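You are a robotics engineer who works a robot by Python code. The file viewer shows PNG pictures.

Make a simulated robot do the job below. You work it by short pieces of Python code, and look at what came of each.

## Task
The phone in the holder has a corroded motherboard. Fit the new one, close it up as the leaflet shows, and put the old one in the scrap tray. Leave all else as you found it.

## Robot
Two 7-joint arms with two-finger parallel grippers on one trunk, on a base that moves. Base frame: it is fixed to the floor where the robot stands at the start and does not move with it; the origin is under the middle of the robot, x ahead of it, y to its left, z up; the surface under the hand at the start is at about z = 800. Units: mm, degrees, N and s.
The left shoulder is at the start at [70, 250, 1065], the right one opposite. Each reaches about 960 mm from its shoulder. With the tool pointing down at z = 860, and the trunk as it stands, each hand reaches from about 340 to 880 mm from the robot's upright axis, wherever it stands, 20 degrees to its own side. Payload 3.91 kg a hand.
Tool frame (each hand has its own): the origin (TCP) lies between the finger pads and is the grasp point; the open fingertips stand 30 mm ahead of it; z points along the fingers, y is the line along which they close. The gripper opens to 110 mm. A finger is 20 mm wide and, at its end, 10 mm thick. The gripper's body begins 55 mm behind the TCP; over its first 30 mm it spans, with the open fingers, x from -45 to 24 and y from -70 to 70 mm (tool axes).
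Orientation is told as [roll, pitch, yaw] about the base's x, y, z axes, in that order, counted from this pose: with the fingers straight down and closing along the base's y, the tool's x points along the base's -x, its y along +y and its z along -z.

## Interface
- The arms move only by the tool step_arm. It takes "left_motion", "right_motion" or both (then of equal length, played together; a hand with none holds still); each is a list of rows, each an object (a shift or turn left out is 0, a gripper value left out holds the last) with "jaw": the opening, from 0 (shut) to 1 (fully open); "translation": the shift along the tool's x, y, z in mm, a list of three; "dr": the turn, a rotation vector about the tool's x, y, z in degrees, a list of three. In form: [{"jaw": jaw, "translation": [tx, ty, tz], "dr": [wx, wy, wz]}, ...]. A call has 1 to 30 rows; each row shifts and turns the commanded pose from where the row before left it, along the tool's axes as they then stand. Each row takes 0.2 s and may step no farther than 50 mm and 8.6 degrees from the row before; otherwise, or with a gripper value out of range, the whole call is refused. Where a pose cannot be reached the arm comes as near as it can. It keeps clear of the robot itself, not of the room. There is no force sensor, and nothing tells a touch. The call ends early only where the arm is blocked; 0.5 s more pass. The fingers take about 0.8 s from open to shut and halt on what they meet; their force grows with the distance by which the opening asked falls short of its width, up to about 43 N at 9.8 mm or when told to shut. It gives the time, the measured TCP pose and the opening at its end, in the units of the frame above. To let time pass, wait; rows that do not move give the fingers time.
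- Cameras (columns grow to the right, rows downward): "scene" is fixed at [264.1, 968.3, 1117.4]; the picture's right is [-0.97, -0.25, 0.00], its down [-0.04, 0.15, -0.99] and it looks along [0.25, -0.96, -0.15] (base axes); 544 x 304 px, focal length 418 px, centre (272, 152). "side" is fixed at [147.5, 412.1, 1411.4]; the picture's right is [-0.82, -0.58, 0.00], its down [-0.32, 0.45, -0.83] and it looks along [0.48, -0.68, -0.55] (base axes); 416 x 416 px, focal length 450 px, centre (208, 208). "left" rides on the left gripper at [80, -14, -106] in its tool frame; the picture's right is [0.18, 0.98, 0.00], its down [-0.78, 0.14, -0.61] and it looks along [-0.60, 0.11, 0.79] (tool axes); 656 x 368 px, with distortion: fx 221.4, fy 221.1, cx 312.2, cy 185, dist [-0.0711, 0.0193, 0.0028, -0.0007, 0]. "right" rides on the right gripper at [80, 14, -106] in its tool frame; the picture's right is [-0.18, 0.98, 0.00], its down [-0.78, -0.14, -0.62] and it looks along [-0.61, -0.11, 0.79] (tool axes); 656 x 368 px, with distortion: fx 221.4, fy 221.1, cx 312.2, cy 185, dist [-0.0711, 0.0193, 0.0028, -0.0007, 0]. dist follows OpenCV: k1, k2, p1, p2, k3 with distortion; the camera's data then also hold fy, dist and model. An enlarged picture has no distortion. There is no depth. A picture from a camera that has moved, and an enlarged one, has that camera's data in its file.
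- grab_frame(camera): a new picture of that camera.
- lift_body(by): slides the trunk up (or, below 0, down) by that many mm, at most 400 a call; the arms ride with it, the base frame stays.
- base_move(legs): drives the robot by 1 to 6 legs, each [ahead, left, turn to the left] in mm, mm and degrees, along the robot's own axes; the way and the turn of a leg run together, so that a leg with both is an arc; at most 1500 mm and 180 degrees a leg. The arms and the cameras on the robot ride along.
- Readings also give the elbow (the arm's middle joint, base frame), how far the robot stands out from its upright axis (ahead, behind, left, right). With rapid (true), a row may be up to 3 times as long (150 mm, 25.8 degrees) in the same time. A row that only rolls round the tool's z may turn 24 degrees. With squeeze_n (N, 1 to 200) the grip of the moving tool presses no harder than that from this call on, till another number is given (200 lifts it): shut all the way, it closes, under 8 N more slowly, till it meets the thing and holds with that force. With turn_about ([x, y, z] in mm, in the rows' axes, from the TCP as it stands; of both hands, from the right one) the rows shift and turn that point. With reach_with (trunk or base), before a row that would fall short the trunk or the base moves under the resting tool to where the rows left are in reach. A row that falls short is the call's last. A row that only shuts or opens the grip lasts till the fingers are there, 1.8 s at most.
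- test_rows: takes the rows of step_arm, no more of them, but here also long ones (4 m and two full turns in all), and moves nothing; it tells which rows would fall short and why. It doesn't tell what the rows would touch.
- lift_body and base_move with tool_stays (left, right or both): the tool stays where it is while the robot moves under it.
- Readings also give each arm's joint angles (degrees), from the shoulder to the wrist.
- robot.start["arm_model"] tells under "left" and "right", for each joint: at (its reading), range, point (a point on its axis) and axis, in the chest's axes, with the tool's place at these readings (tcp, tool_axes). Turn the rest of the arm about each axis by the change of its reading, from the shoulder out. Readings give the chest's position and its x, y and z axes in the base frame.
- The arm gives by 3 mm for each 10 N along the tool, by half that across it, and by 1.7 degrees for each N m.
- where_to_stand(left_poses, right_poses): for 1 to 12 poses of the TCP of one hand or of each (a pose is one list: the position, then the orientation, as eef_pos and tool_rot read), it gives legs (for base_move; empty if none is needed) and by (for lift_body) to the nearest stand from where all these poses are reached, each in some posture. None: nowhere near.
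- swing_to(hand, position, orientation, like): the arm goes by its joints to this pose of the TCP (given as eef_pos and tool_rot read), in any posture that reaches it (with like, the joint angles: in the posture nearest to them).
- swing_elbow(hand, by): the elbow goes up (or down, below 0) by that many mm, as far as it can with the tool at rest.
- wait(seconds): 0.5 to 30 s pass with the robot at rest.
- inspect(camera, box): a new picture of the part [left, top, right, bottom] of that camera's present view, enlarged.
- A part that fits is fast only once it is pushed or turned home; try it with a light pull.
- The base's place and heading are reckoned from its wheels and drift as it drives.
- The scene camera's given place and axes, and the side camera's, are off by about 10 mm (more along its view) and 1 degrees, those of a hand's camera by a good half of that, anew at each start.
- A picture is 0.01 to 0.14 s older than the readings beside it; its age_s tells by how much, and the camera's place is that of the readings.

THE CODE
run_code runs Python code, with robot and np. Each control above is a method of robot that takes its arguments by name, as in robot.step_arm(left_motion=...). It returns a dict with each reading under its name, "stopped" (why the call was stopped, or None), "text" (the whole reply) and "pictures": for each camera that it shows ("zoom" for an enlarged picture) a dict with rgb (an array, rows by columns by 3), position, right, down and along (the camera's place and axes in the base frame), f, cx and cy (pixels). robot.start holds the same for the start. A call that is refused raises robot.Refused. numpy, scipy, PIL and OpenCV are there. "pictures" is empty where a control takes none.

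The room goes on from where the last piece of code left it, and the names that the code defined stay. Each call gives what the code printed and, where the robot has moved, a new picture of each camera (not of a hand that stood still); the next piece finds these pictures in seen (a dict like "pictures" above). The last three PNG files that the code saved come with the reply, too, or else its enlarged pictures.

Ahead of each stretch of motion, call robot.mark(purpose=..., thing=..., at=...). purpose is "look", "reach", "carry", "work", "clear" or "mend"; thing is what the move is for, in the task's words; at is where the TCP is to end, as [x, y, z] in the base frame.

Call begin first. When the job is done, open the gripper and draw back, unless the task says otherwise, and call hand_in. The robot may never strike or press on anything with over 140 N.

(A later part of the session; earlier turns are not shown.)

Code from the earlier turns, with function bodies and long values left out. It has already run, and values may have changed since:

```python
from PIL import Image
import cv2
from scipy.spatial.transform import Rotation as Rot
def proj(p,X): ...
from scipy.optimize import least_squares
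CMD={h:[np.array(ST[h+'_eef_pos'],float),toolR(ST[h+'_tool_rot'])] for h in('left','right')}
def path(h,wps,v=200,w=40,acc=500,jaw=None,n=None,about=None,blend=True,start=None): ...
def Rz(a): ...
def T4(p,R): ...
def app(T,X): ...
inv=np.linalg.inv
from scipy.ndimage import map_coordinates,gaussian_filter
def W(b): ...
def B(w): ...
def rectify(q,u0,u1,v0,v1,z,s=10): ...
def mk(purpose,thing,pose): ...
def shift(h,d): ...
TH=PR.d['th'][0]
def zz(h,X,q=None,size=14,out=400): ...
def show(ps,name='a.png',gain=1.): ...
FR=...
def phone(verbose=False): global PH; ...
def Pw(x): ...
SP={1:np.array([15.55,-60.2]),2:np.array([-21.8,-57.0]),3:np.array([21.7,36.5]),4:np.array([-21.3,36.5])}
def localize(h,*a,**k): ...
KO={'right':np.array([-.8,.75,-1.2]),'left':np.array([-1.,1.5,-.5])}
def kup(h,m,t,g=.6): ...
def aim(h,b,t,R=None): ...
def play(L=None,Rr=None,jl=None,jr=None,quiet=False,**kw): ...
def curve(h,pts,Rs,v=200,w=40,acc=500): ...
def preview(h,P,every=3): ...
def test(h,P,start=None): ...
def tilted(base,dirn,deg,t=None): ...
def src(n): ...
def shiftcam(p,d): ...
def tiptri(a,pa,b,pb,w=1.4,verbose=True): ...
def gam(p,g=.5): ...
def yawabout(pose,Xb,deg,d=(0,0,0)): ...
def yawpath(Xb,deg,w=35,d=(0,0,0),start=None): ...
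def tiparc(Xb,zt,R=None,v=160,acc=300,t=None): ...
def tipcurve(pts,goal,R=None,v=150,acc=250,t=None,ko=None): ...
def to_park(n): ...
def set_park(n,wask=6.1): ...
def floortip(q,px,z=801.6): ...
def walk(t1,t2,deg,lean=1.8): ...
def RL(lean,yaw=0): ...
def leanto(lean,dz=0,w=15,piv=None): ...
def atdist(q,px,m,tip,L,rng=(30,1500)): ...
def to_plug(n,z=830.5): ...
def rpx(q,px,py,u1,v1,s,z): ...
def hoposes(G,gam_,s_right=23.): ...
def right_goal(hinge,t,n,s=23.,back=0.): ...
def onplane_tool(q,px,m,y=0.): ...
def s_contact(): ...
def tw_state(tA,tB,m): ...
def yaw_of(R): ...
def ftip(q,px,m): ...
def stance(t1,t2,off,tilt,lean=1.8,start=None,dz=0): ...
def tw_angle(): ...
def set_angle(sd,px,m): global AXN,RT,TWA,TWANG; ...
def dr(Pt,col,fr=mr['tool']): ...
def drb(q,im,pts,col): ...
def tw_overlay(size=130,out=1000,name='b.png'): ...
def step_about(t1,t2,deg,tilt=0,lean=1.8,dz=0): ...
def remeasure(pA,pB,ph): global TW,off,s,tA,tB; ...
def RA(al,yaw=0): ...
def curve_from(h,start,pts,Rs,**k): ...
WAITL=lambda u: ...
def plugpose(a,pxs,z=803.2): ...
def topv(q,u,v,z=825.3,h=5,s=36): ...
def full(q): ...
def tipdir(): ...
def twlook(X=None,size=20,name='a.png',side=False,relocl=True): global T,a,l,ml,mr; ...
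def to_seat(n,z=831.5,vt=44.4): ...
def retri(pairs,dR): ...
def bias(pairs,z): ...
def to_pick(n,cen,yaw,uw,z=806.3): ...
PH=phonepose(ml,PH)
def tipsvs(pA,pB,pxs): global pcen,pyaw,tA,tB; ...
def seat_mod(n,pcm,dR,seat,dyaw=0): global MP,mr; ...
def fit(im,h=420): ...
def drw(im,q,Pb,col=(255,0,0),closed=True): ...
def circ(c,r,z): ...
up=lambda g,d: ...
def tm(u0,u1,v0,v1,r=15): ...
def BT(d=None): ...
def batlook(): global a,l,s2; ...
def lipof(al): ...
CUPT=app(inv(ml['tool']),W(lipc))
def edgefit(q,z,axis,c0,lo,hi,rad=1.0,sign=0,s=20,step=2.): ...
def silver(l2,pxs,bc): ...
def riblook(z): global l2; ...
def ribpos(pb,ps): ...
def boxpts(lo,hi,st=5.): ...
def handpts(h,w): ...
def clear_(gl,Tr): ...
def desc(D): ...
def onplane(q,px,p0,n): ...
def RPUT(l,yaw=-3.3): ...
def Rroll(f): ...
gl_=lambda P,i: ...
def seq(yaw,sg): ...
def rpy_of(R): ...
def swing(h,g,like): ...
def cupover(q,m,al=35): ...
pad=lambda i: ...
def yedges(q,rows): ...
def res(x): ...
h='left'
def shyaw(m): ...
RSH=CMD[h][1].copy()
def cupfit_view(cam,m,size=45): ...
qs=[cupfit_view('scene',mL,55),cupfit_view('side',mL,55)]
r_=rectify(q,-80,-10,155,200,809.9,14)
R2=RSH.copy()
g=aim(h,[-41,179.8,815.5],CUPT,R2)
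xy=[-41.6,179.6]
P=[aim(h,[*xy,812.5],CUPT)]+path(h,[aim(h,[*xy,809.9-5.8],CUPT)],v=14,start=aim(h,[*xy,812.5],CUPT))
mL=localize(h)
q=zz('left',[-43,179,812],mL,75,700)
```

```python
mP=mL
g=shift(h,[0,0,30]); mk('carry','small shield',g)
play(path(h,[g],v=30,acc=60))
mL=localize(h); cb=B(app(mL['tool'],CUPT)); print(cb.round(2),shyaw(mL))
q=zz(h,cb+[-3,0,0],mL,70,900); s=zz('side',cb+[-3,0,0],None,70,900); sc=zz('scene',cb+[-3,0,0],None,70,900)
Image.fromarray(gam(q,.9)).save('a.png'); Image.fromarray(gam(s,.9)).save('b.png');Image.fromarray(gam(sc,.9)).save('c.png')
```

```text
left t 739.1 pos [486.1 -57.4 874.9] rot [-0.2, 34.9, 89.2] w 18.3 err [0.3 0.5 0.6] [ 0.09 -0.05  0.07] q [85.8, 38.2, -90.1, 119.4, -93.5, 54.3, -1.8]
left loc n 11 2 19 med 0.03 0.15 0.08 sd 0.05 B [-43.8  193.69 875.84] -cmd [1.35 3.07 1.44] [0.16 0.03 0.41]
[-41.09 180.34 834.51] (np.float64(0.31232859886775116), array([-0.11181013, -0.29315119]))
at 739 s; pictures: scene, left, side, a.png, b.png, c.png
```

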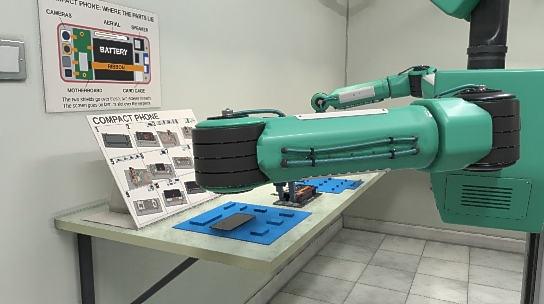

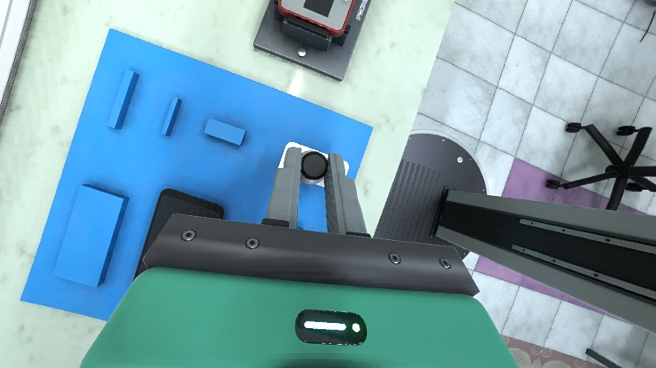

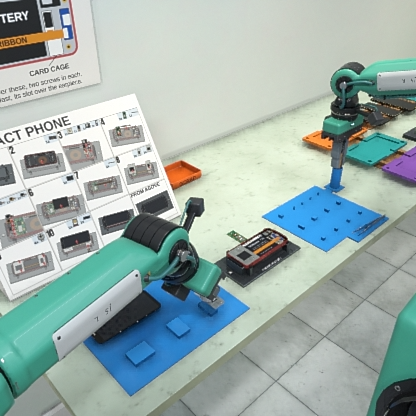

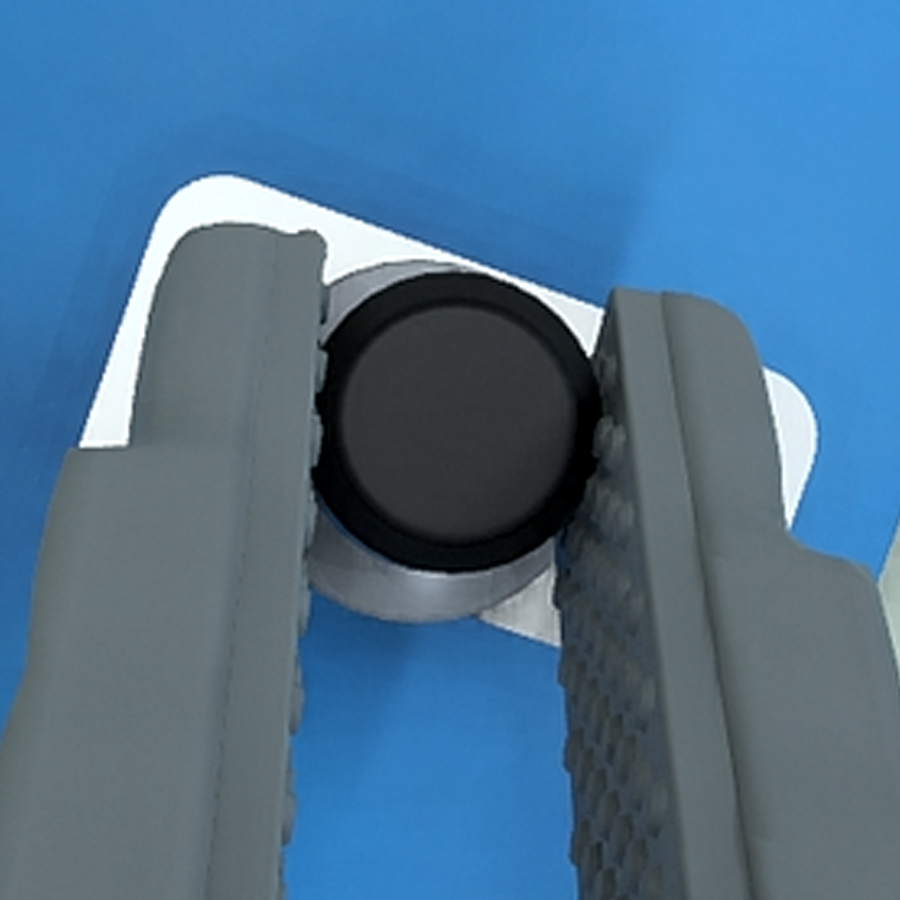

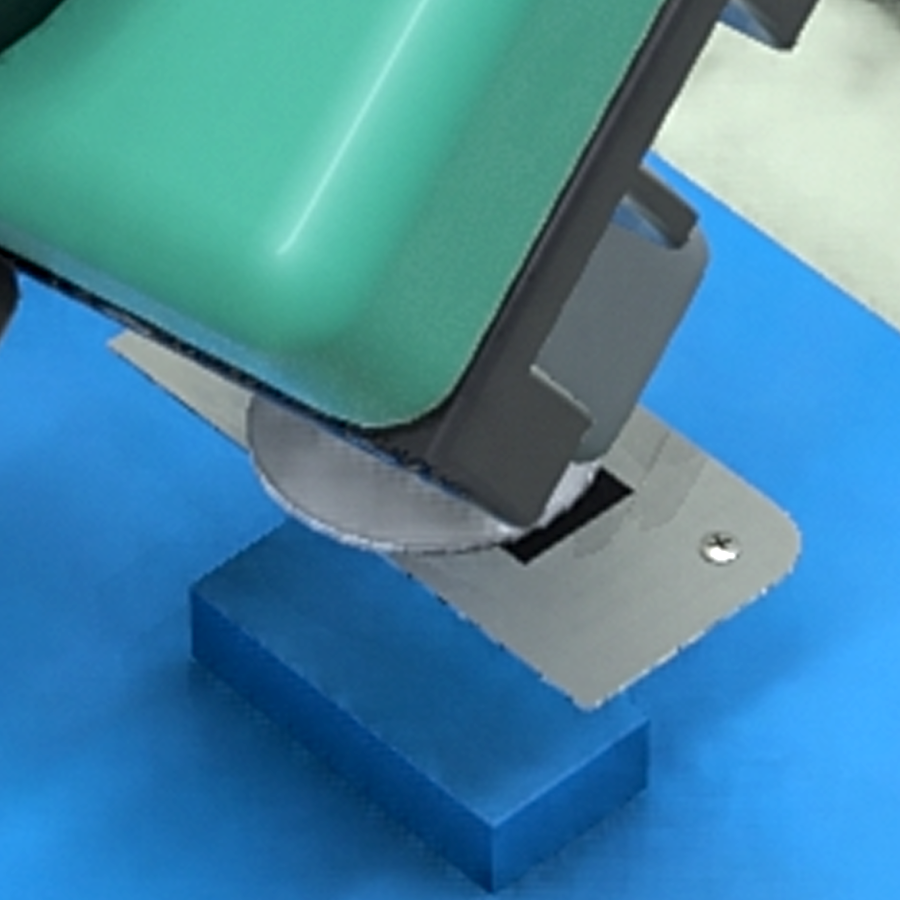

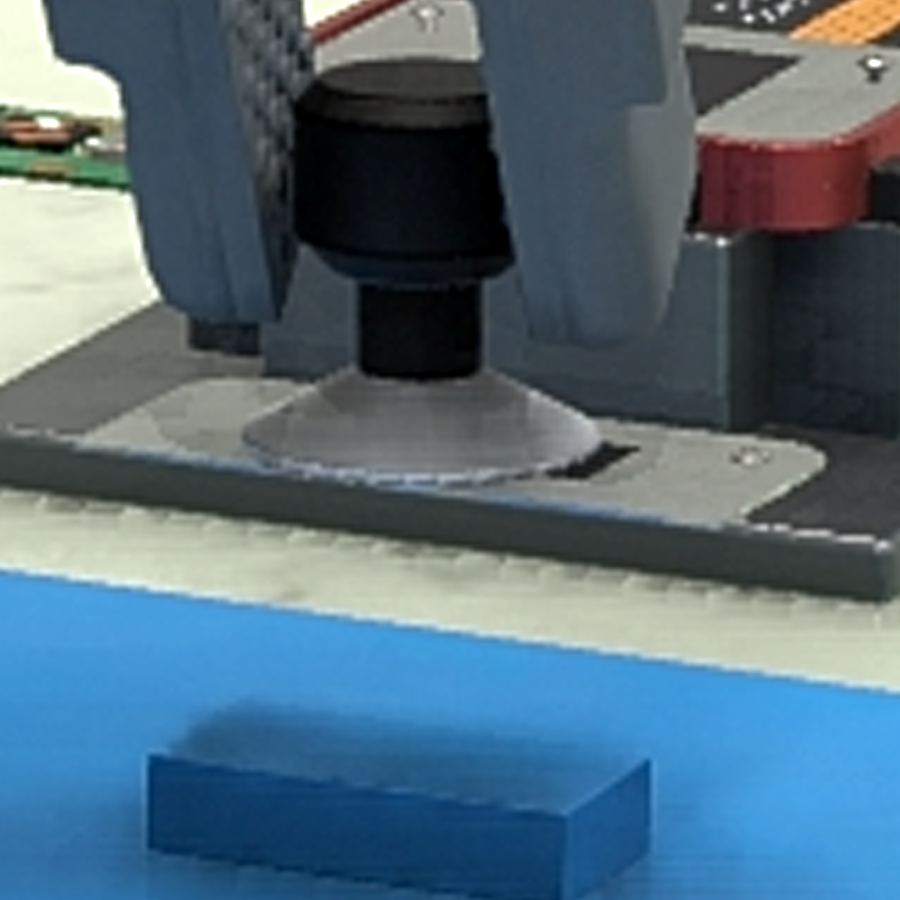

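```python
def edgepts(q,T,a,b,nr,rad=1.2,n=14):
    "image points of the strongest edge across the model line a-b (part frame T, bench mm)"
    im=cv2.GaussianBlur(q['rgb'].astype(np.float32),(0,0),1.2); a,b,nr=map(lambda x:np.array(x,float),(a,b,nr)); ss=np.arange(-rad,rad,.03); out=[]
    for t in np.linspace(0,1,n):
        X=a+(b-a)*t+ss[:,None]*nr; uv=proj(q,W(X@T[:3,:3].T+T[:3,3])).astype(np.float32)
        pr=cv2.remap(im,uv[None,:,0]-.5,uv[None,:,1]-.5,cv2.INTER_CUBIC)[0]; d=np.linalg.norm(np.gradient(cv2.GaussianBlur(pr[None],(0,0),2)[0],axis=0),axis=1); w=np.clip(d-.7*d.max(),0,None); k=d.argmax(); w[np.abs(np.arange(len(w))-k)>12]=0
        out.append((uv*w[:,None]).sum(0)/w.sum())
    return np.array(out)
def Tof(x): return T4(np.array(x[:3]),Rot.from_euler('xyz',x[3:6],degrees=True).as_matrix())
def partfit(obs,x0,prior=(2,2,1,1,1,1),rads=(1.3,.7)):
    x0=np.array(x0,float); x=x0.copy()
    for rad in rads:
        E=[(q,np.array(a,float),np.array(nr,float),edgepts(q,Tof(x),a,b,nr,rad),sg) for q,a,b,nr,sg in obs]
        def res(x,parts=False):
            T=Tof(x); o=[]; p0=W(T[:3,3]); n=W(T[:3,3]+T[:3,2])-p0
            for q,a,nr,uv,sg in E:
                X=np.array([B(onplane(q,p,p0,n)) for p in uv]); o.append((((X-T[:3,3])@T[:3,:3])-a)@nr/sg)
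            return o if parts else np.r_[np.concatenate(o),(x-x0)/prior]
        x=least_squares(res,x,loss='cauchy').x
    print('fit',x.round(2),[round(float(np.median(r)*e[4]),2) for r,e in zip(res(x,True),E)]); return x
HW=27.28; DS=26.2
obsS=lambda q:[(q,[21,0,0],[-7,0,0],[0,-1,0],.08),(q,[HW,7,0],[HW,22,0],[1,0,0],.08),(q,[-HW,6.5,0],[-HW,10.5,0],[-1,0,0],.15),(q,[-10,DS,0],[-14,DS,0],[0,1,0],.15)]
obsD=lambda s:[(s,[-HW,8,0],[-HW,24,0],[-1,0,0],.2),(s,[-25,DS,0],[-9,DS,0],[0,1,0],.2),(s,[25,DS,0],[13,DS,0],[0,1,0],.2),(s,[-20,0,0],[-12,0,0],[0,-1,0],.2)]
x=partfit(obsS(q)+obsD(s),[-44.4,166,834.5,-.5,0,.1])
def outline(q,T,pts,g=.9):
    im=gam(q,g).copy(); drw(im,q,np.array(pts,float)@T[:3,:3].T+T[:3,3]); return im
SMP=[[HW,0,0],[HW,DS,0],[-HW,DS,0],[-HW,0,0]]
show([cv2.resize(outline(k,Tof(x),SMP),(700,700),interpolation=cv2.INTER_AREA) for k in(q,s)]); Image.fromarray(outline(sc,Tof(x),SMP)).save('b.png')
```

```text
fit [-44.2  165.97 834.44   1.28  -0.58   0.71] [-0.02, 0.03, 0.04, -0.04, 0.06, -0.05, -0.01, 0.0]
at 739 s; pictures: a.png, b.png
```

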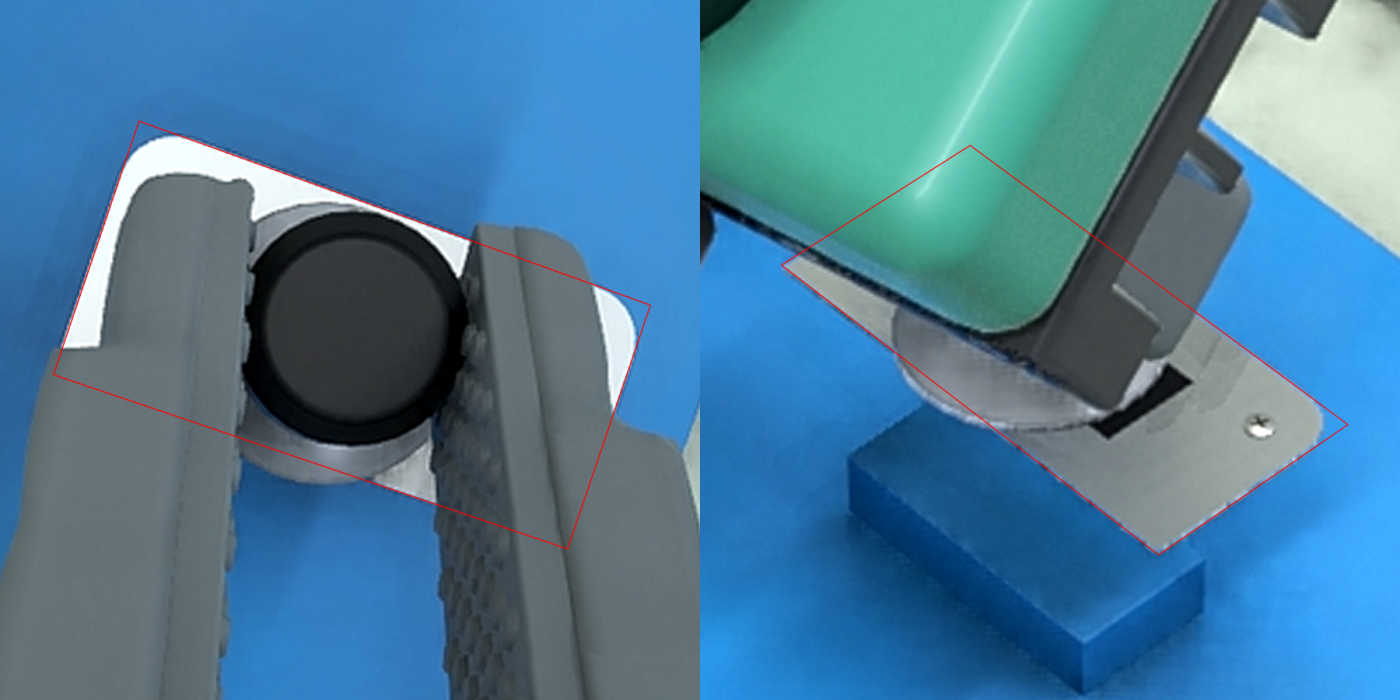

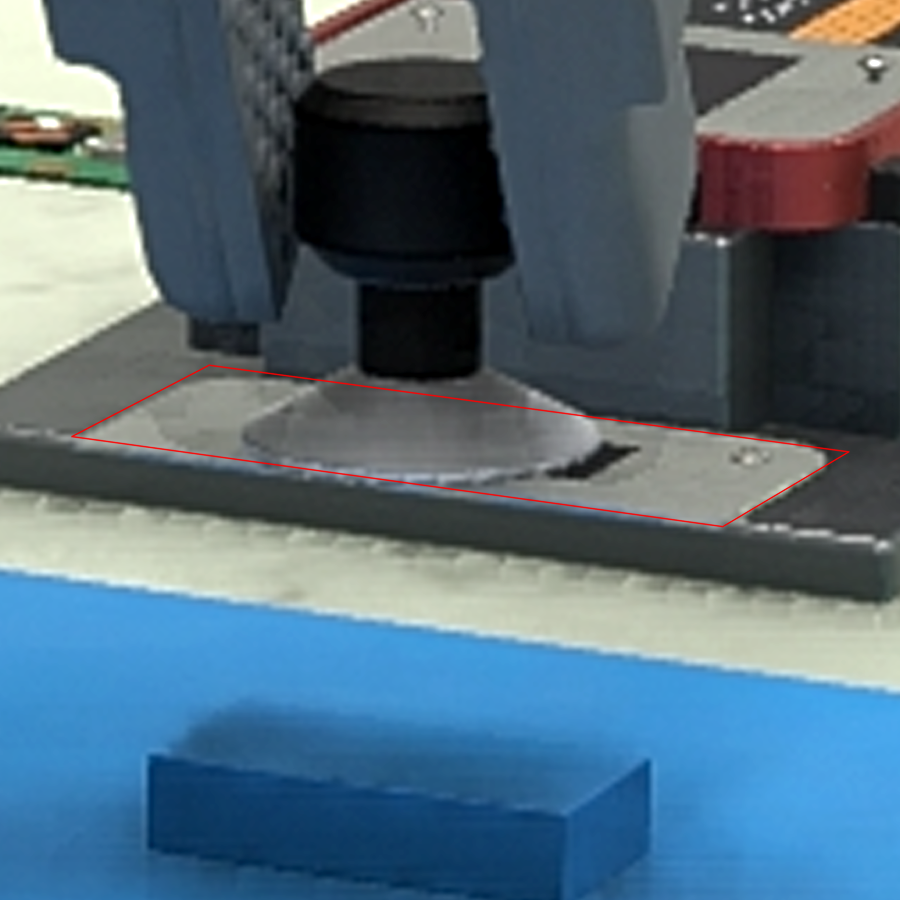

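```python
x=partfit(obsS(q)+obsD(s),[-44.2,166,834.45,.9,.15,.6],prior=(2,2,1,.25,.15,1))
def Tw(T): 
    o=np.eye(4); o[:3,3]=W(T[:3,3]); o[:3,:3]=np.array([W(T[:3,3]+T[:3,i])-o[:3,3] for i in range(3)]).T; return o
def Tb(Tw_):
    o=np.eye(4); o[:3,3]=B(Tw_[:3,3]); o[:3,:3]=np.array([B(Tw_[:3,3]+Tw_[:3,i])-o[:3,3] for i in range(3)]).T; return o
def xof(T): return np.r_[T[:3,3],Rot.from_matrix(T[:3,:3]).as_euler('xyz',degrees=True)]
PIT=inv(mL['tool'])@Tw(Tof(x)); SMT=PIT[:3,3].copy()
def partx(m): return xof(Tb(m['tool']@PIT))
def levelR(m,yaw,roll=0.,pitch=0.):
    "commanded orientation that brings the held part to this attitude"
    Rn=(m['tool']@PIT)[:3,:3]; Rt=Tw(Tof([0,0,830,roll,pitch,yaw]))[:3,:3]; return Rt@Rn.T@CMD['left'][1]
phone(True); tg=Pw([0,-63.7,830]); print(tg,partx(mL).round(2))
R3=Rz(.3)@levelR(mL,PH[2],.3); KO[h]=np.array([1.6,3.2,.7])
g=aim(h,[tg[0],tg[1]+.3,834],SMT,R3)
P=curve(h,[aim(h,[-42,160,852],SMT,R3)[0],aim(h,[0,0,854],SMT,R3)[0],aim(h,[tg[0],tg[1]+.3,850],SMT,R3)[0],g[0]],[(.6,R3),(1,R3)],v=120,acc=170)
print(len(P),[B(p+R@SMT).round(0).tolist() for p,R in P]); preview(h,P,3)
```

```text
fit [-44.2  165.97 834.45   1.26  -0.56   0.71] [-0.02, 0.03, 0.04, -0.04, 0.07, -0.07, -0.02, -0.01]
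 phone [-0.06  0.09 -0.03] [('of', 27, np.float64(-0.01)), ('or', 23, np.float64(0.09)), ('in', 24, np.float64(0.08)), ('il', 30, np.float64(-0.02))]
[ -0.08335064 -63.61229458 830.        ] [-44.2  165.97 834.45   1.26  -0.56   0.71]
15 [[-45.0, 162.0, 836.0], [-44.0, 159.0, 845.0], [-40.0, 146.0, 851.0], [-35.0, 126.0, 851.0], [-29.0, 103.0, 852.0], [-23.0, 81.0, 852.0], [-18.0, 59.0, 852.0], [-12.0, 37.0, 853.0], [-7.0, 15.0, 853.0], [-3.0, -8.0, 853.0], [-2.0, -31.0, 852.0], [-2.0, -52.0, 850.0], [-2.0, -65.0, 845.0], [-2.0, -67.0, 836.0], [-2.0, -67.0, 833.0]]
every row is in reach
[ 86.  38. -90. 119. -93.  54.  -2.] 0.0 [-45. 190. 877.] [[-165.0, 653.0, 1039.0], [-65.0, 297.0, 1033.0]]
[ 87.  32. -89. 115. -92.  55.  -0.] 0.0 [-34. 154. 893.] [[-142.0, 621.0, 1046.0], [-54.0, 261.0, 1048.0]]
[ 87.  22. -89. 107. -93.  55.   2.] 0.0 [-17.  87. 893.] [[-109.0, 560.0, 1046.0], [-36.0, 196.0, 1048.0]]
[ 87.  12. -89.  98. -94.  55.   3.] 0.0 [ -2.  21. 893.] [[-88.0, 495.0, 1046.0], [-20.0, 130.0, 1047.0]]
[ 87.   4. -90.  91. -95.  54.   5.] 0.0 [ -0. -37. 886.] [[-80.0, 438.0, 1043.0], [-19.0, 73.0, 1040.0]]
at 739 s; pictures: scene, side, 11000_zoom.png
```

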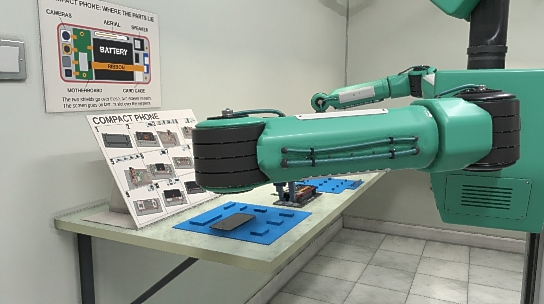

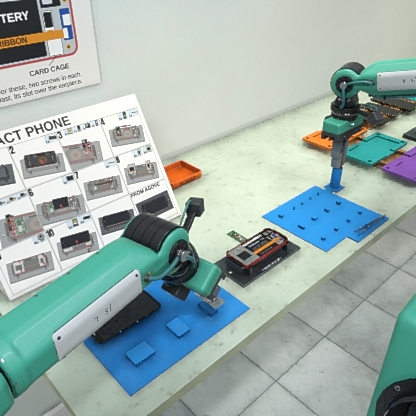

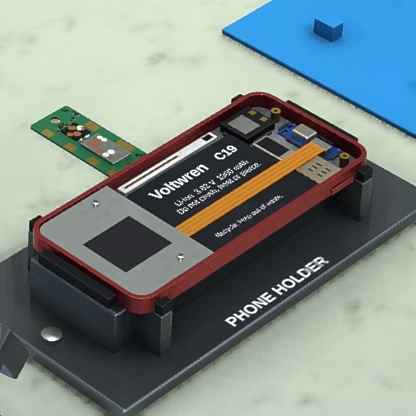

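```python
R3=Rz(.3)@levelR(mL,PH[2],.3,-.45)
g=aim(h,[tg[0],tg[1]+.3,834],SMT,R3)
P=curve(h,[aim(h,[-42,160,852],SMT,R3)[0],aim(h,[0,0,854],SMT,R3)[0],aim(h,[tg[0],tg[1]+.3,850],SMT,R3)[0],g[0]],[(.6,R3),(1,R3)],v=120,acc=170)
mk('carry','small shield',aim(h,[tg[0],tg[1],829.85],SMT,R3)); play(P); mL=localize(h); x=partx(mL); print(x.round(2))
q=zz(h,[0,-52,832],mL,75,700); s=zz('side',[0,-52,832],None,75,700); show([outline(k,Tof(x),SMP) for k in(q,s)])
```

```text
left t 742.4 pos [ 484.  -291.5  875. ] rot [-0.3, 35.8, 88.5] w 18.3 err [ 0.1 -0.8  0.8] [ 0.08 -0.42 -0.11] q [87.2, 4.5, -91.5, 92.2, -96.5, 52.6, 5.7]
left loc n 16 2 54 med 0.26 0.26 0.14 sd 0.09 B [  1.24 -35.44 874.38] -cmd [2.09 2.57 0.17] [0.01 0.13 0.2 ]
[  0.36 -63.94 833.51   0.18  -0.33   0.07]
at 743 s; pictures: scene, left, side, a.png
```

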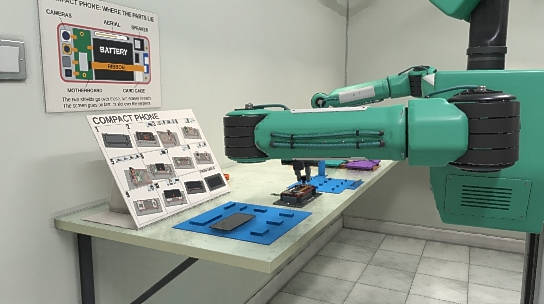

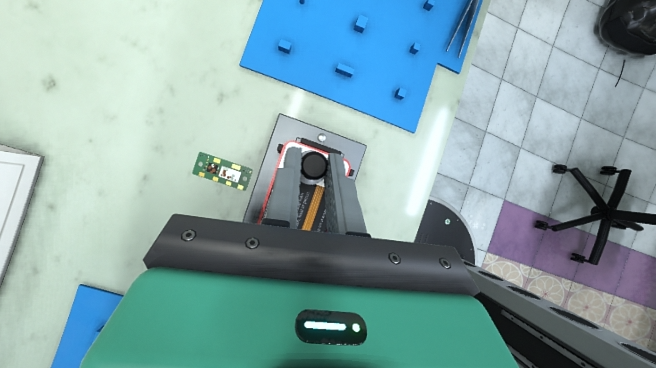

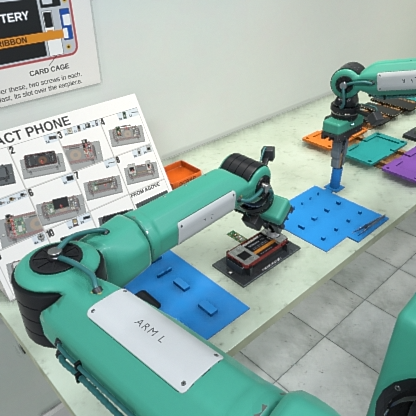

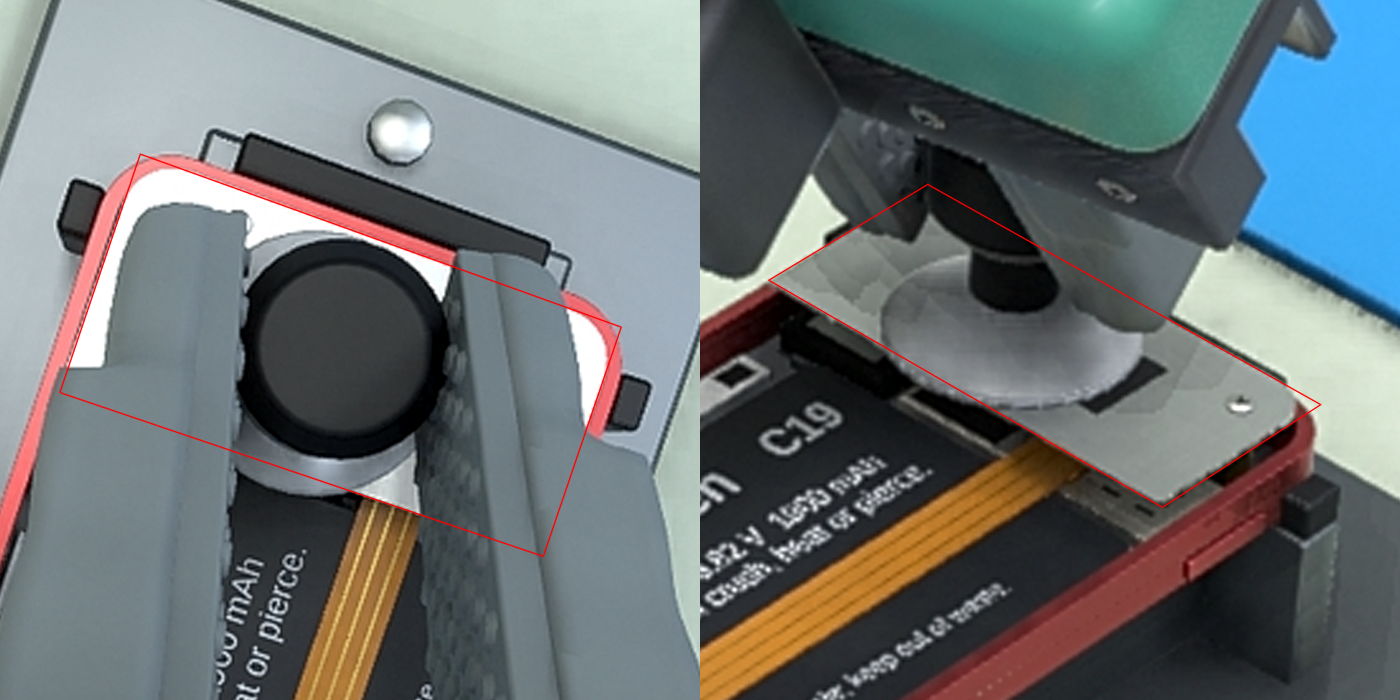

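```python
def rimrel(m,verbose=True):
    q=zz('left',[0,-48,831],m,85,1000); a,b_=FR['a'],FR['b']
    im=q['rgb'].astype(np.float32); red=cv2.GaussianBlur(im[...,0]-.5*(im[...,1]+im[...,2]),(0,0),1.)
    def scan(p,nr,r0=-3.3,r1=1.3):
        ss=np.arange(r0,r1,.02); X=np.array(p,float)+ss[:,None]*np.array(nr,float); uv=proj(q,W(X)); c=map_coordinates(red,[uv[:,1]-.5,uv[:,0]-.5],order=1); k=np.nonzero(c>.5*c.max())[0]; return ss[k[0]],ss[k[-1]]
    z=FR['z']
    e=np.array([scan([u,-b_,z],[0,-1,0]) for u in(18,12,6,0,-6)]); p=np.array([scan([a,v,z],[1,0,0]) for v in(-52,-48,-44,-40,-36,-32)]); n=np.array([scan([-a,v,z],[-1,0,0]) for v in(-57,-56,-55,-54)])
    if verbose: print('end (in,out)',e.round(2).tolist(),'\n+u',p.round(2).tolist(),'\n-u',n.round(2).tolist())
    return (np.median(p[:,1])-np.median(n[:,1]))/2,-np.median(e[:,1])
print(rimrel(mL)); 
q=zz(h,[0,-52,832],mL,75,900); s=zz('side',[0,-52,832],None,75,900)
x2=partfit(obsS(q),x,prior=(1,1,.05,.05,.05,1))
x3=partfit(obsS(q)+obsD(s),x,prior=(1,1,1,.2,.2,1))
```

```text
end (in,out) [[-1.94, -0.54], [-1.86, -0.44], [-1.92, -0.4], [-1.94, -0.42], [-1.94, -0.38]] 
+u [[-1.86, 0.12], [-1.82, 0.06], [-1.84, 0.04], [-1.34, 0.02], [-1.26, 0.02], [-1.64, -0.04]] 
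-u [[-2.06, -0.16], [-2.08, -0.16], [-2.08, -0.14], [-2.0, -0.2]]
(np.float64(0.09500000000000008), np.float64(0.41999999999999726))
fit [  0.32 -63.92 833.51   0.18  -0.33  -0.09] [-0.02, 0.01, 0.02, -0.06]
fit [  0.44 -63.88 834.26  -1.52  -0.12   0.3 ] [-0.05, -0.02, -0.06, 0.01, 0.11, -0.06, 0.01, 0.04]
at 743 s; pictures: 11023_zoom.png, 11024_zoom.png, 11025_zoom.png
```

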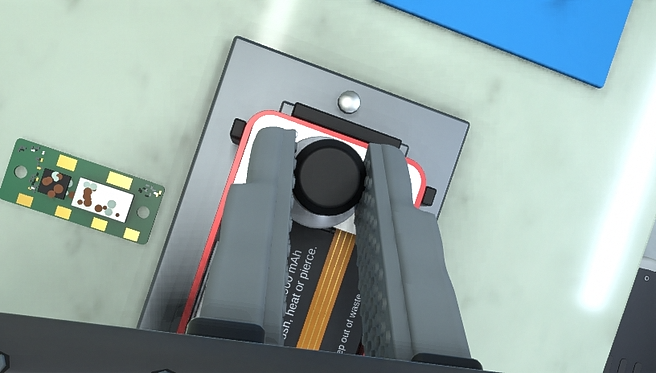

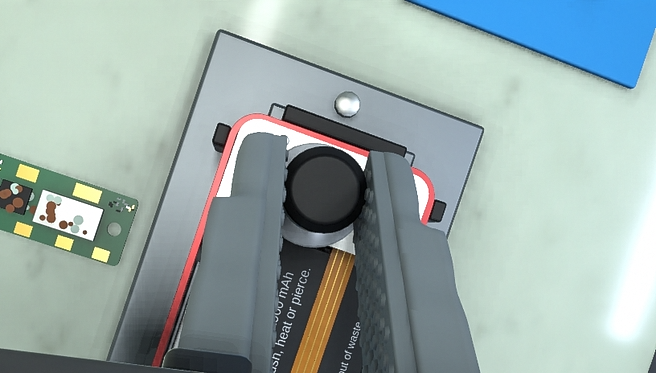

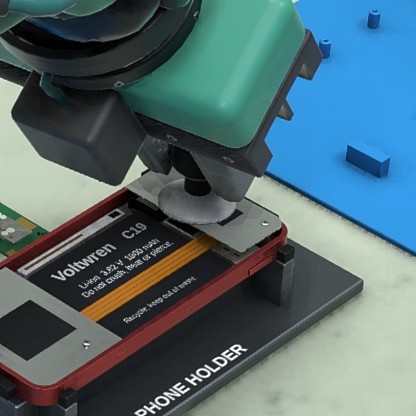

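```python
g=shift(h,[-.25,.9,-2.0]); play([g]); mL=localize(h); x=partx(mL); r=rimrel(mL,False); print(x.round(2),'rel',(x[0]-r[0]).round(2),(x[1]-r[1]+63.8).round(2))
q=zz(h,[0,-52,832],mL,75,700); s=zz('side',[0,-52,832],None,75,700); show([gam(q,1.2),outline(s,Tof(x),SMP)])
```

```text
left t 743.6 pos [ 484.3 -291.2  872.8] rot [0.5, 36.0, 88.9] w 18.3 err [ 0.5 -1.4  0.6] [-0.11  0.23 -0.18] q [86.8, 4.6, -91.4, 92.3, -96.3, 52.4, 5.6]
left loc n 15 2 53 med 0.15 0.25 0.06 sd 0.06 B [  0.93 -34.25 872.32] -cmd [2.04 2.9  0.12] [-0.07  0.2   0.19]
[ -0.02 -62.81 831.5    0.09  -0.25   0.05] rel 0.13 0.57
at 744 s; pictures: scene, side, a.png
```

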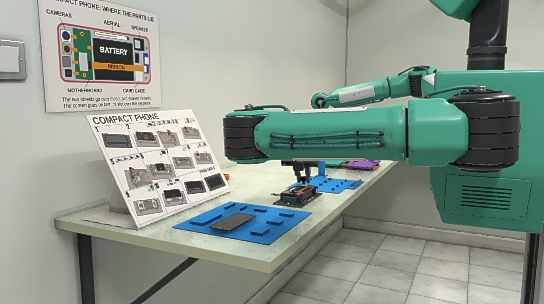

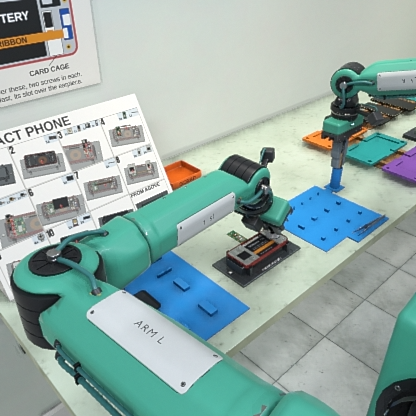

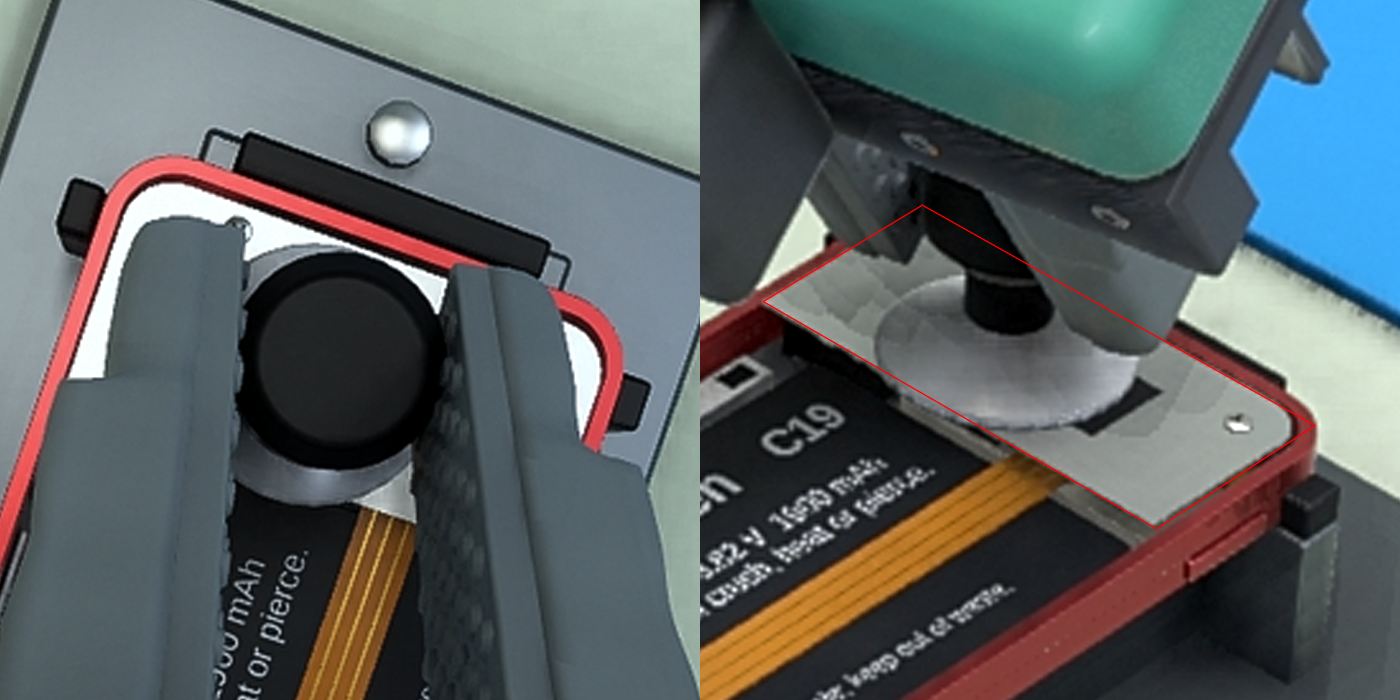

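```python
g=shift(h,[-.1,-.1,-1.2]); g2=shift(h,[-.1,-.5,-2.6]); play([g,g2]); mL=localize(h); x=partx(mL); r=rimrel(mL,False); print(x.round(2),'rel',(x[0]-r[0]).round(2),(x[1]-r[1]+63.8).round(2))
q=zz(h,[0,-52,832],mL,75,700); s=zz('side',[0,-52,832],None,75,700); show([gam(q,1.2),gam(s,.8)])
```

```text
left t 744.2 pos [ 484.2 -290.6  871.4] rot [0.5, 36.1, 88.9] w 18.3 err [ 0.6 -0.2  1.8] [-0.21  0.23 -0.18] q [86.6, 4.7, -91.5, 92.3, -96.5, 52.2, 5.5]
left loc n 16 2 52 med 0.11 0.26 0.07 sd 0.06 B [  1.17 -34.33 870.73] -cmd [2.4  3.36 1.12] [-0.17  0.19  0.18]
[  0.24 -62.96 829.96  -0.    -0.27   0.05] rel 0.2 0.38
at 744 s; pictures: scene, side, a.png
```

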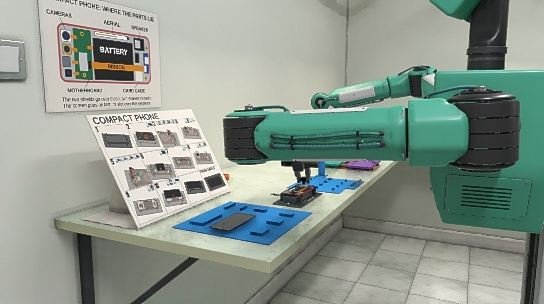

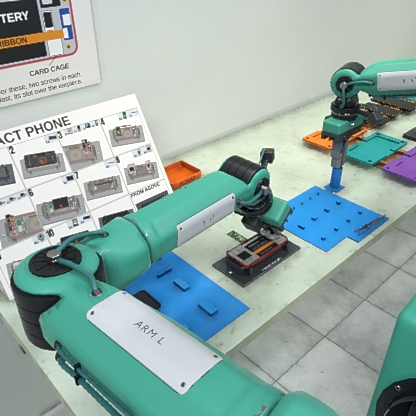

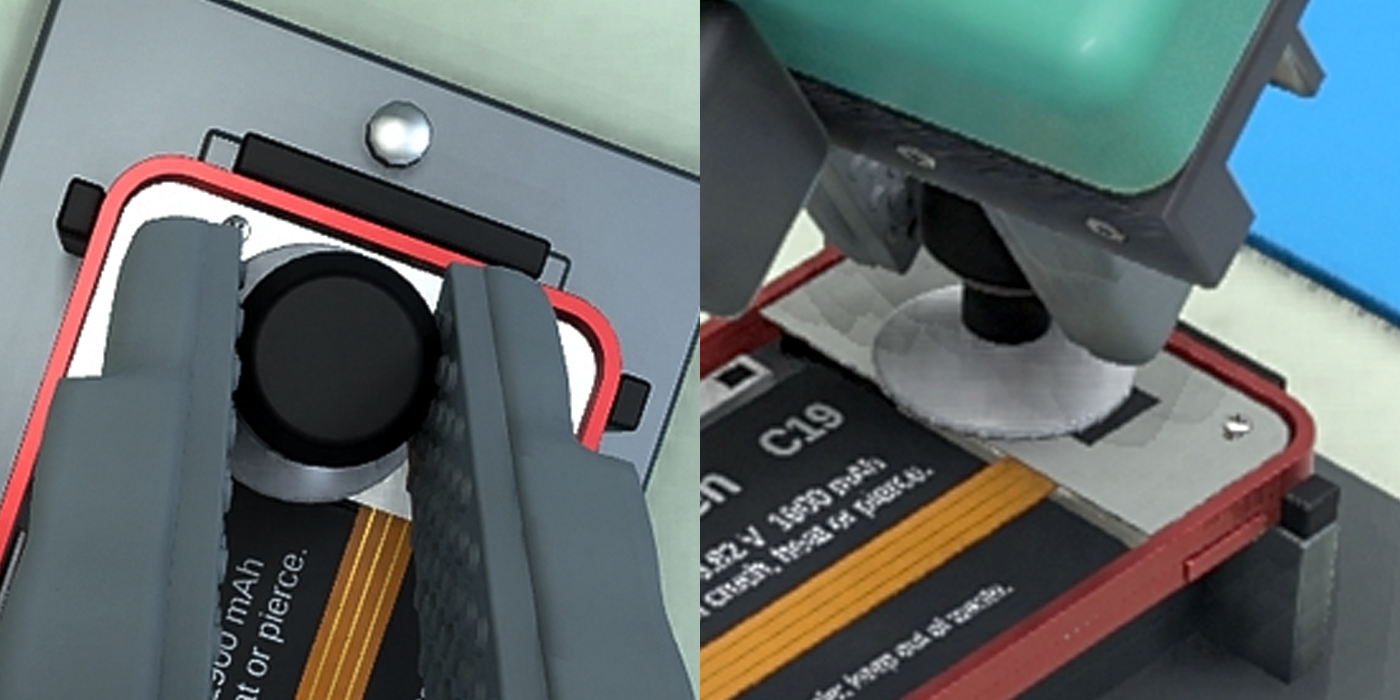

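```python
z1=zz(h,[15.7,-59.7,831.5],mL,8,400); z2=zz('side',[-21.8,-56.7,831.3],None,12,400); phone(True)
i1=gam(z1,1.5).copy(); drw(i1,z1,circ([SP[1][0]+r[0],SP[1][1]+r[1]],1.43,831.45)); i2=gam(z2,1).copy(); drw(i2,z2,circ(Pw([*SP[2],830])[:2],1.43,831.45)); print(r)
show([i1,i2,gam(zz('scene',[-21.8,-56.7,831.3],None,20,400),1)])
```

```text
phone [0.18 0.11 0.02] [('of', 25, np.float64(0.0)), ('or', 4, np.float64(0.12)), ('in', 30, np.float64(-0.01)), ('il', 30, np.float64(-0.0))]
(np.float64(0.03500000000000003), np.float64(0.4599999999999973))
at 744 s; pictures: a.png
```

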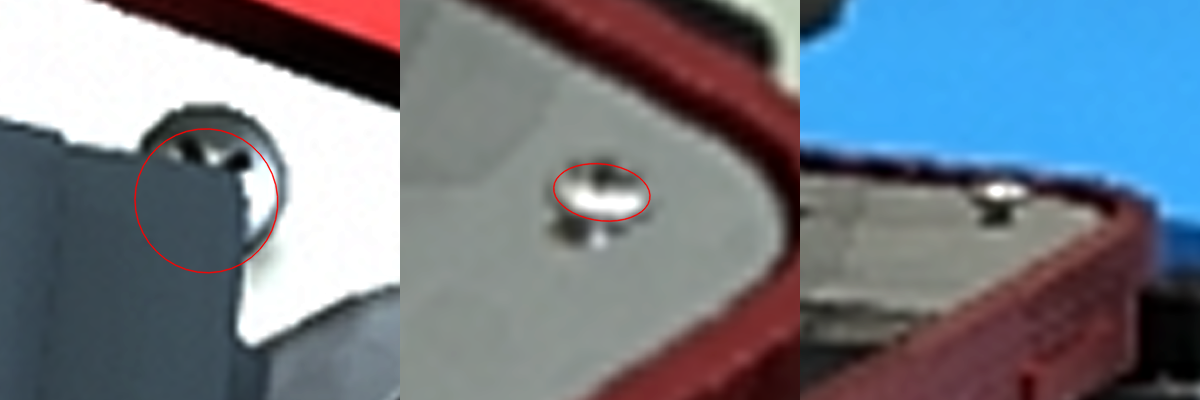

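```python
g=shift(h,[-.1,-1.0,0]); play([g]); mL=localize(h); x=partx(mL); print(x.round(2)); phone(True)
z1=zz(h,[15.7,-60.2,831.5],mL,8,400); z2=zz('side',[-21.8,-56.7,831.3],None,12,400)
i1=gam(z1,1.5).copy(); drw(i1,z1,circ(Pw([*SP[1],830])[:2],1.43,831.45)); i2=gam(z2,1).copy(); drw(i2,z2,circ(Pw([*SP[2],830])[:2],1.43,831.45))
show([i1,i2,gam(zz('scene',[-21.8,-56.7,831.3],None,20,400),1)])
```

```text
left t 744.4 pos [ 484.1 -290.6  871.4] rot [0.5, 36.2, 88.9] w 18.3 err [0.9 0.7 1.8] [-0.31  0.23 -0.18] q [86.6, 4.7, -91.5, 92.3, -96.6, 52.2, 5.6]
left loc n 16 2 53 med 0.14 0.24 0.05 sd 0.06 B [  1.18 -34.21 870.64] -cmd [2.52 4.52 1.04] [-0.29  0.15  0.2 ]
[  0.27 -62.93 829.93  -0.13  -0.31   0.07]
 phone [ 0.18  0.1  -0.01] [('of', 25, np.float64(0.0)), ('or', 7, np.float64(0.13)), ('in', 29, np.float64(-0.04)), ('il', 30, np.float64(-0.0))]
at 744 s; pictures: scene, side, a.png
```

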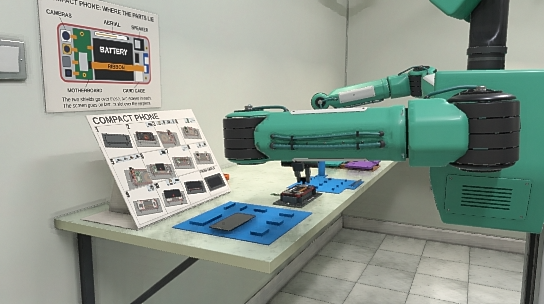

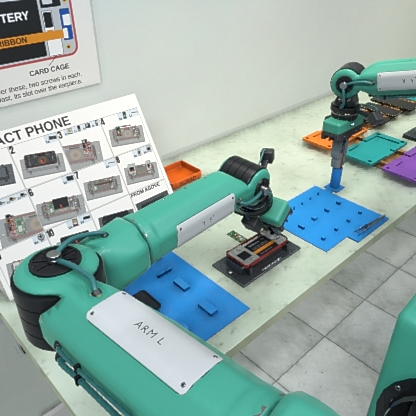

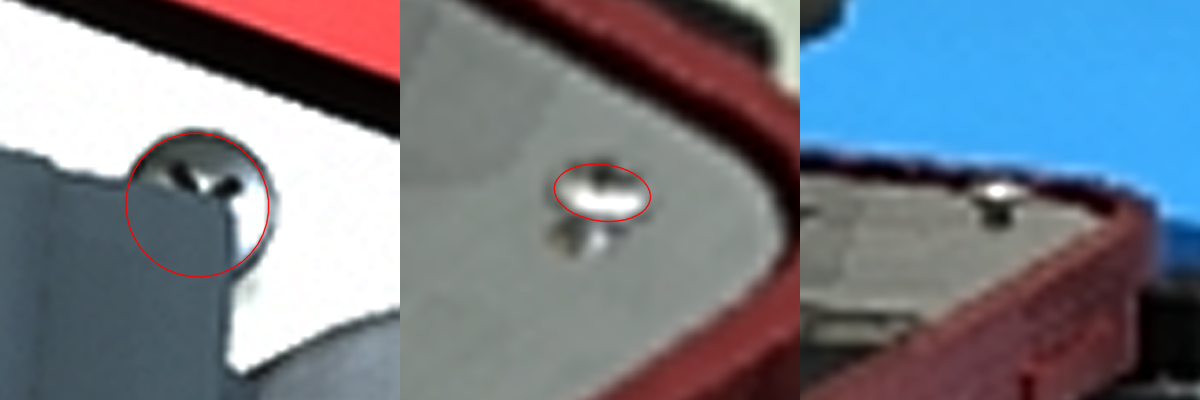

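```python
g=shift(h,[0,0,1.2]); play([g]); mL=localize(h); x=partx(mL); print(x.round(2)); phone(True)
def look12():
    z1=zz(h,[15.7,-60.2,831.5],mL,8,400); z2=zz('side',[-21.8,-56.7,831.3],None,12,400)
    i1=gam(z1,1.5).copy(); drw(i1,z1,circ(Pw([*SP[1],830])[:2],1.43,831.45)); i2=gam(z2,1).copy(); drw(i2,z2,circ(Pw([*SP[2],830])[:2],1.43,831.45))
    show([i1,i2,gam(zz('scene',[-21.8,-56.7,831.3],None,20,400),1)])
look12()
```

```text
left t 745.0 pos [ 483.6 -290.4  871.3] rot [0.6, 35.8, 88.8] w 18.3 err [0.4 0.9 0.5] [ 0.09  0.31 -0.34] q [86.8, 4.5, -91.5, 92.2, -96.3, 52.5, 5.6]
left loc n 15 2 53 med 0.13 0.29 0.06 sd 0.06 B [  0.69 -34.8  871.38] -cmd [2.03 3.91 0.57] [0.06 0.22 0.2 ]
[ -0.27 -63.27 830.5    0.23  -0.24   0.07]
 phone [ 0.1   0.12 -0.07] [('of', 26, np.float64(0.0)), ('or', 5, np.float64(0.14)), ('in', 30, np.float64(-0.02)), ('il', 30, np.float64(-0.0))]
at 745 s; pictures: scene, side, a.png
```

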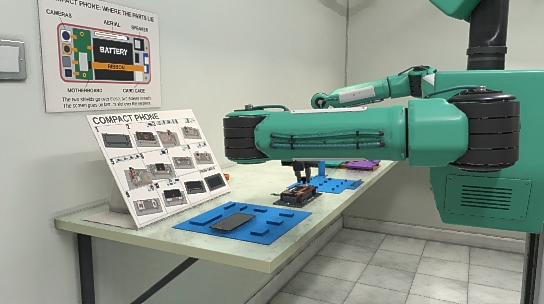

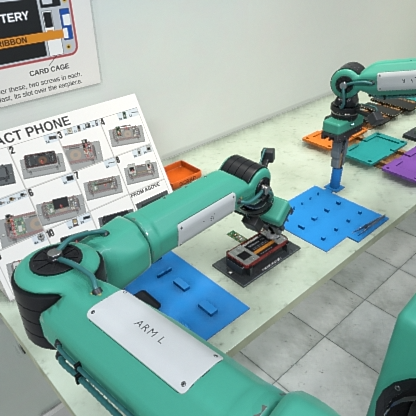

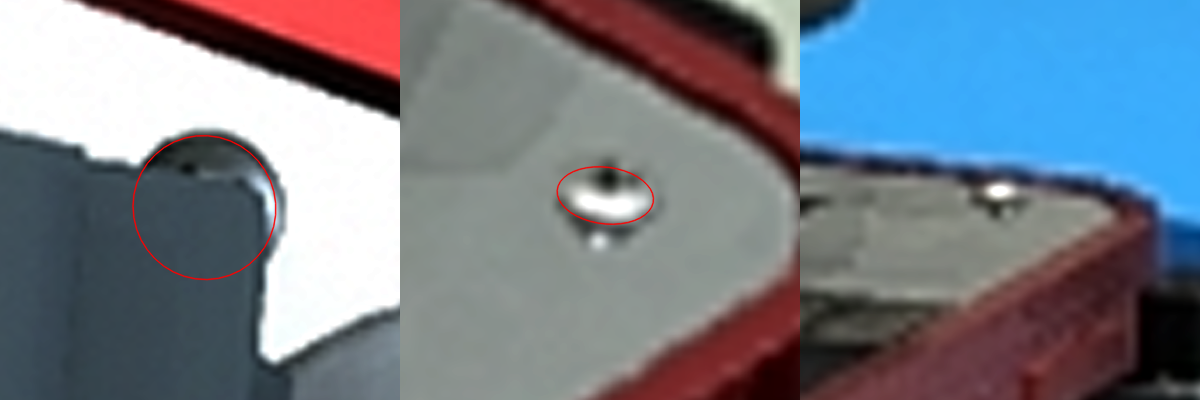

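```python
g=shift(h,[.3,-.55,0]); g2=shift(h,[.3,-.55,-1.8]); play([g,g,g2]); mL=localize(h); x=partx(mL); print(x.round(2)); phone(True); look12()
```

```text
left t 745.8 pos [ 482.8 -291.1  869.7] rot [0.4, 35.9, 88.9] w 18.3 err [-0.6  0.8  0.7] [-0.01  0.15 -0.12] q [86.7, 4.4, -91.5, 92.0, -96.4, 52.4, 5.5]
left loc n 15 2 52 med 0.09 0.13 0.06 sd 0.07 B [  0.9  -35.66 870.9 ] -cmd [1.96 3.58 1.9 ] [-0.02  0.21  0.13]
[ -0.08 -64.18 830.06   0.15  -0.24  -0.01]
 phone [ 0.14 -0.49 -0.09] [('of', 26, np.float64(-0.0)), ('or', 4, np.float64(0.12)), ('in', 30, np.float64(-0.02)), ('il', 30, np.float64(-0.0))]
at 746 s; pictures: scene, side, a.png
```

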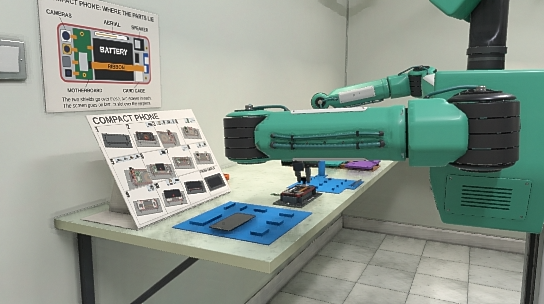

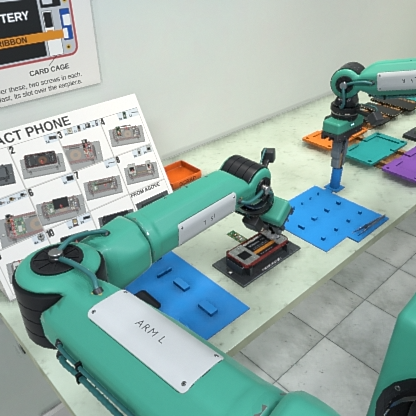

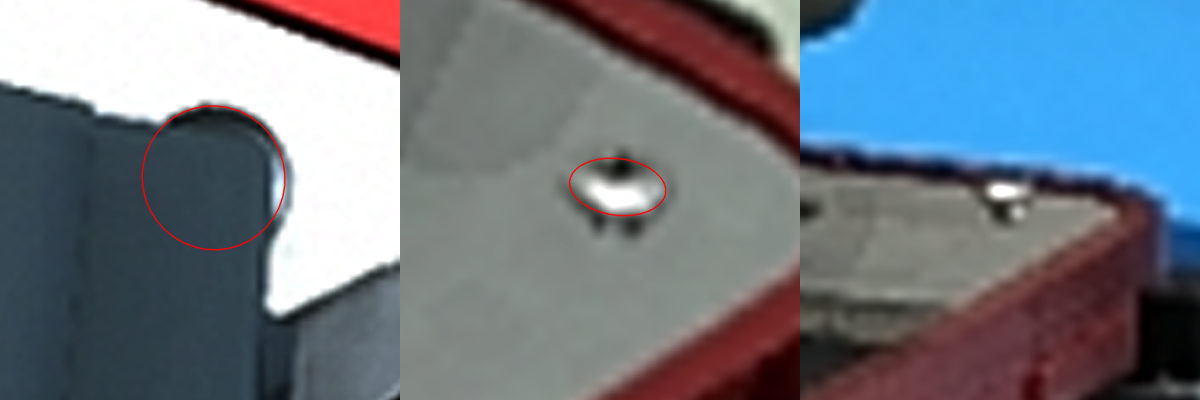

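```python
RSH2=CMD[h][1].copy(); dirn=(Rz(-TH)@RSH2[:,1])[:2]; dirn/=np.linalg.norm(dirn); print(dirn)
base=shift(h,[0,0,-6.2]); g,ab=tilted(base,dirn,16)
P=path(h,[base],v=20)+path(h,[g],w=12,about=ab,start=base)
if test(h,P):
    mk('work','suction cup',g); play(P)
    mL=localize(h); print(B(app(mL['tool'],CUPT)).round(2),B(app(mL['tool'],ab)).round(2))
    show([gam(zz('side',[0,-50,835],None,75,700),.8),gam(zz('scene',[0,-50,835],None,75,700),.8)])
```

```text
[-0.98412816 -0.17745918]
every row is in reach
left t 748.2 pos [ 471.4 -291.2  871. ] rot [-19.4, 34.9, 77.6] w 18.3 err [-0.2  0.4  5.9] [-0.57  0.07  0.03] q [90.0, 3.4, -96.2, 99.6, -117.3, 52.6, 18.3]
left loc n 12 2 78 med 0.04 0.36 0.06 sd 0.05 B [-10.88 -37.65 871.84] -cmd [1.84 3.65 6.73] [-0.46  0.07  0.38]
[  2.77 -50.05 832.41] [-10.46 -52.55 828.58]
at 748 s; pictures: scene, left, side, a.png
```

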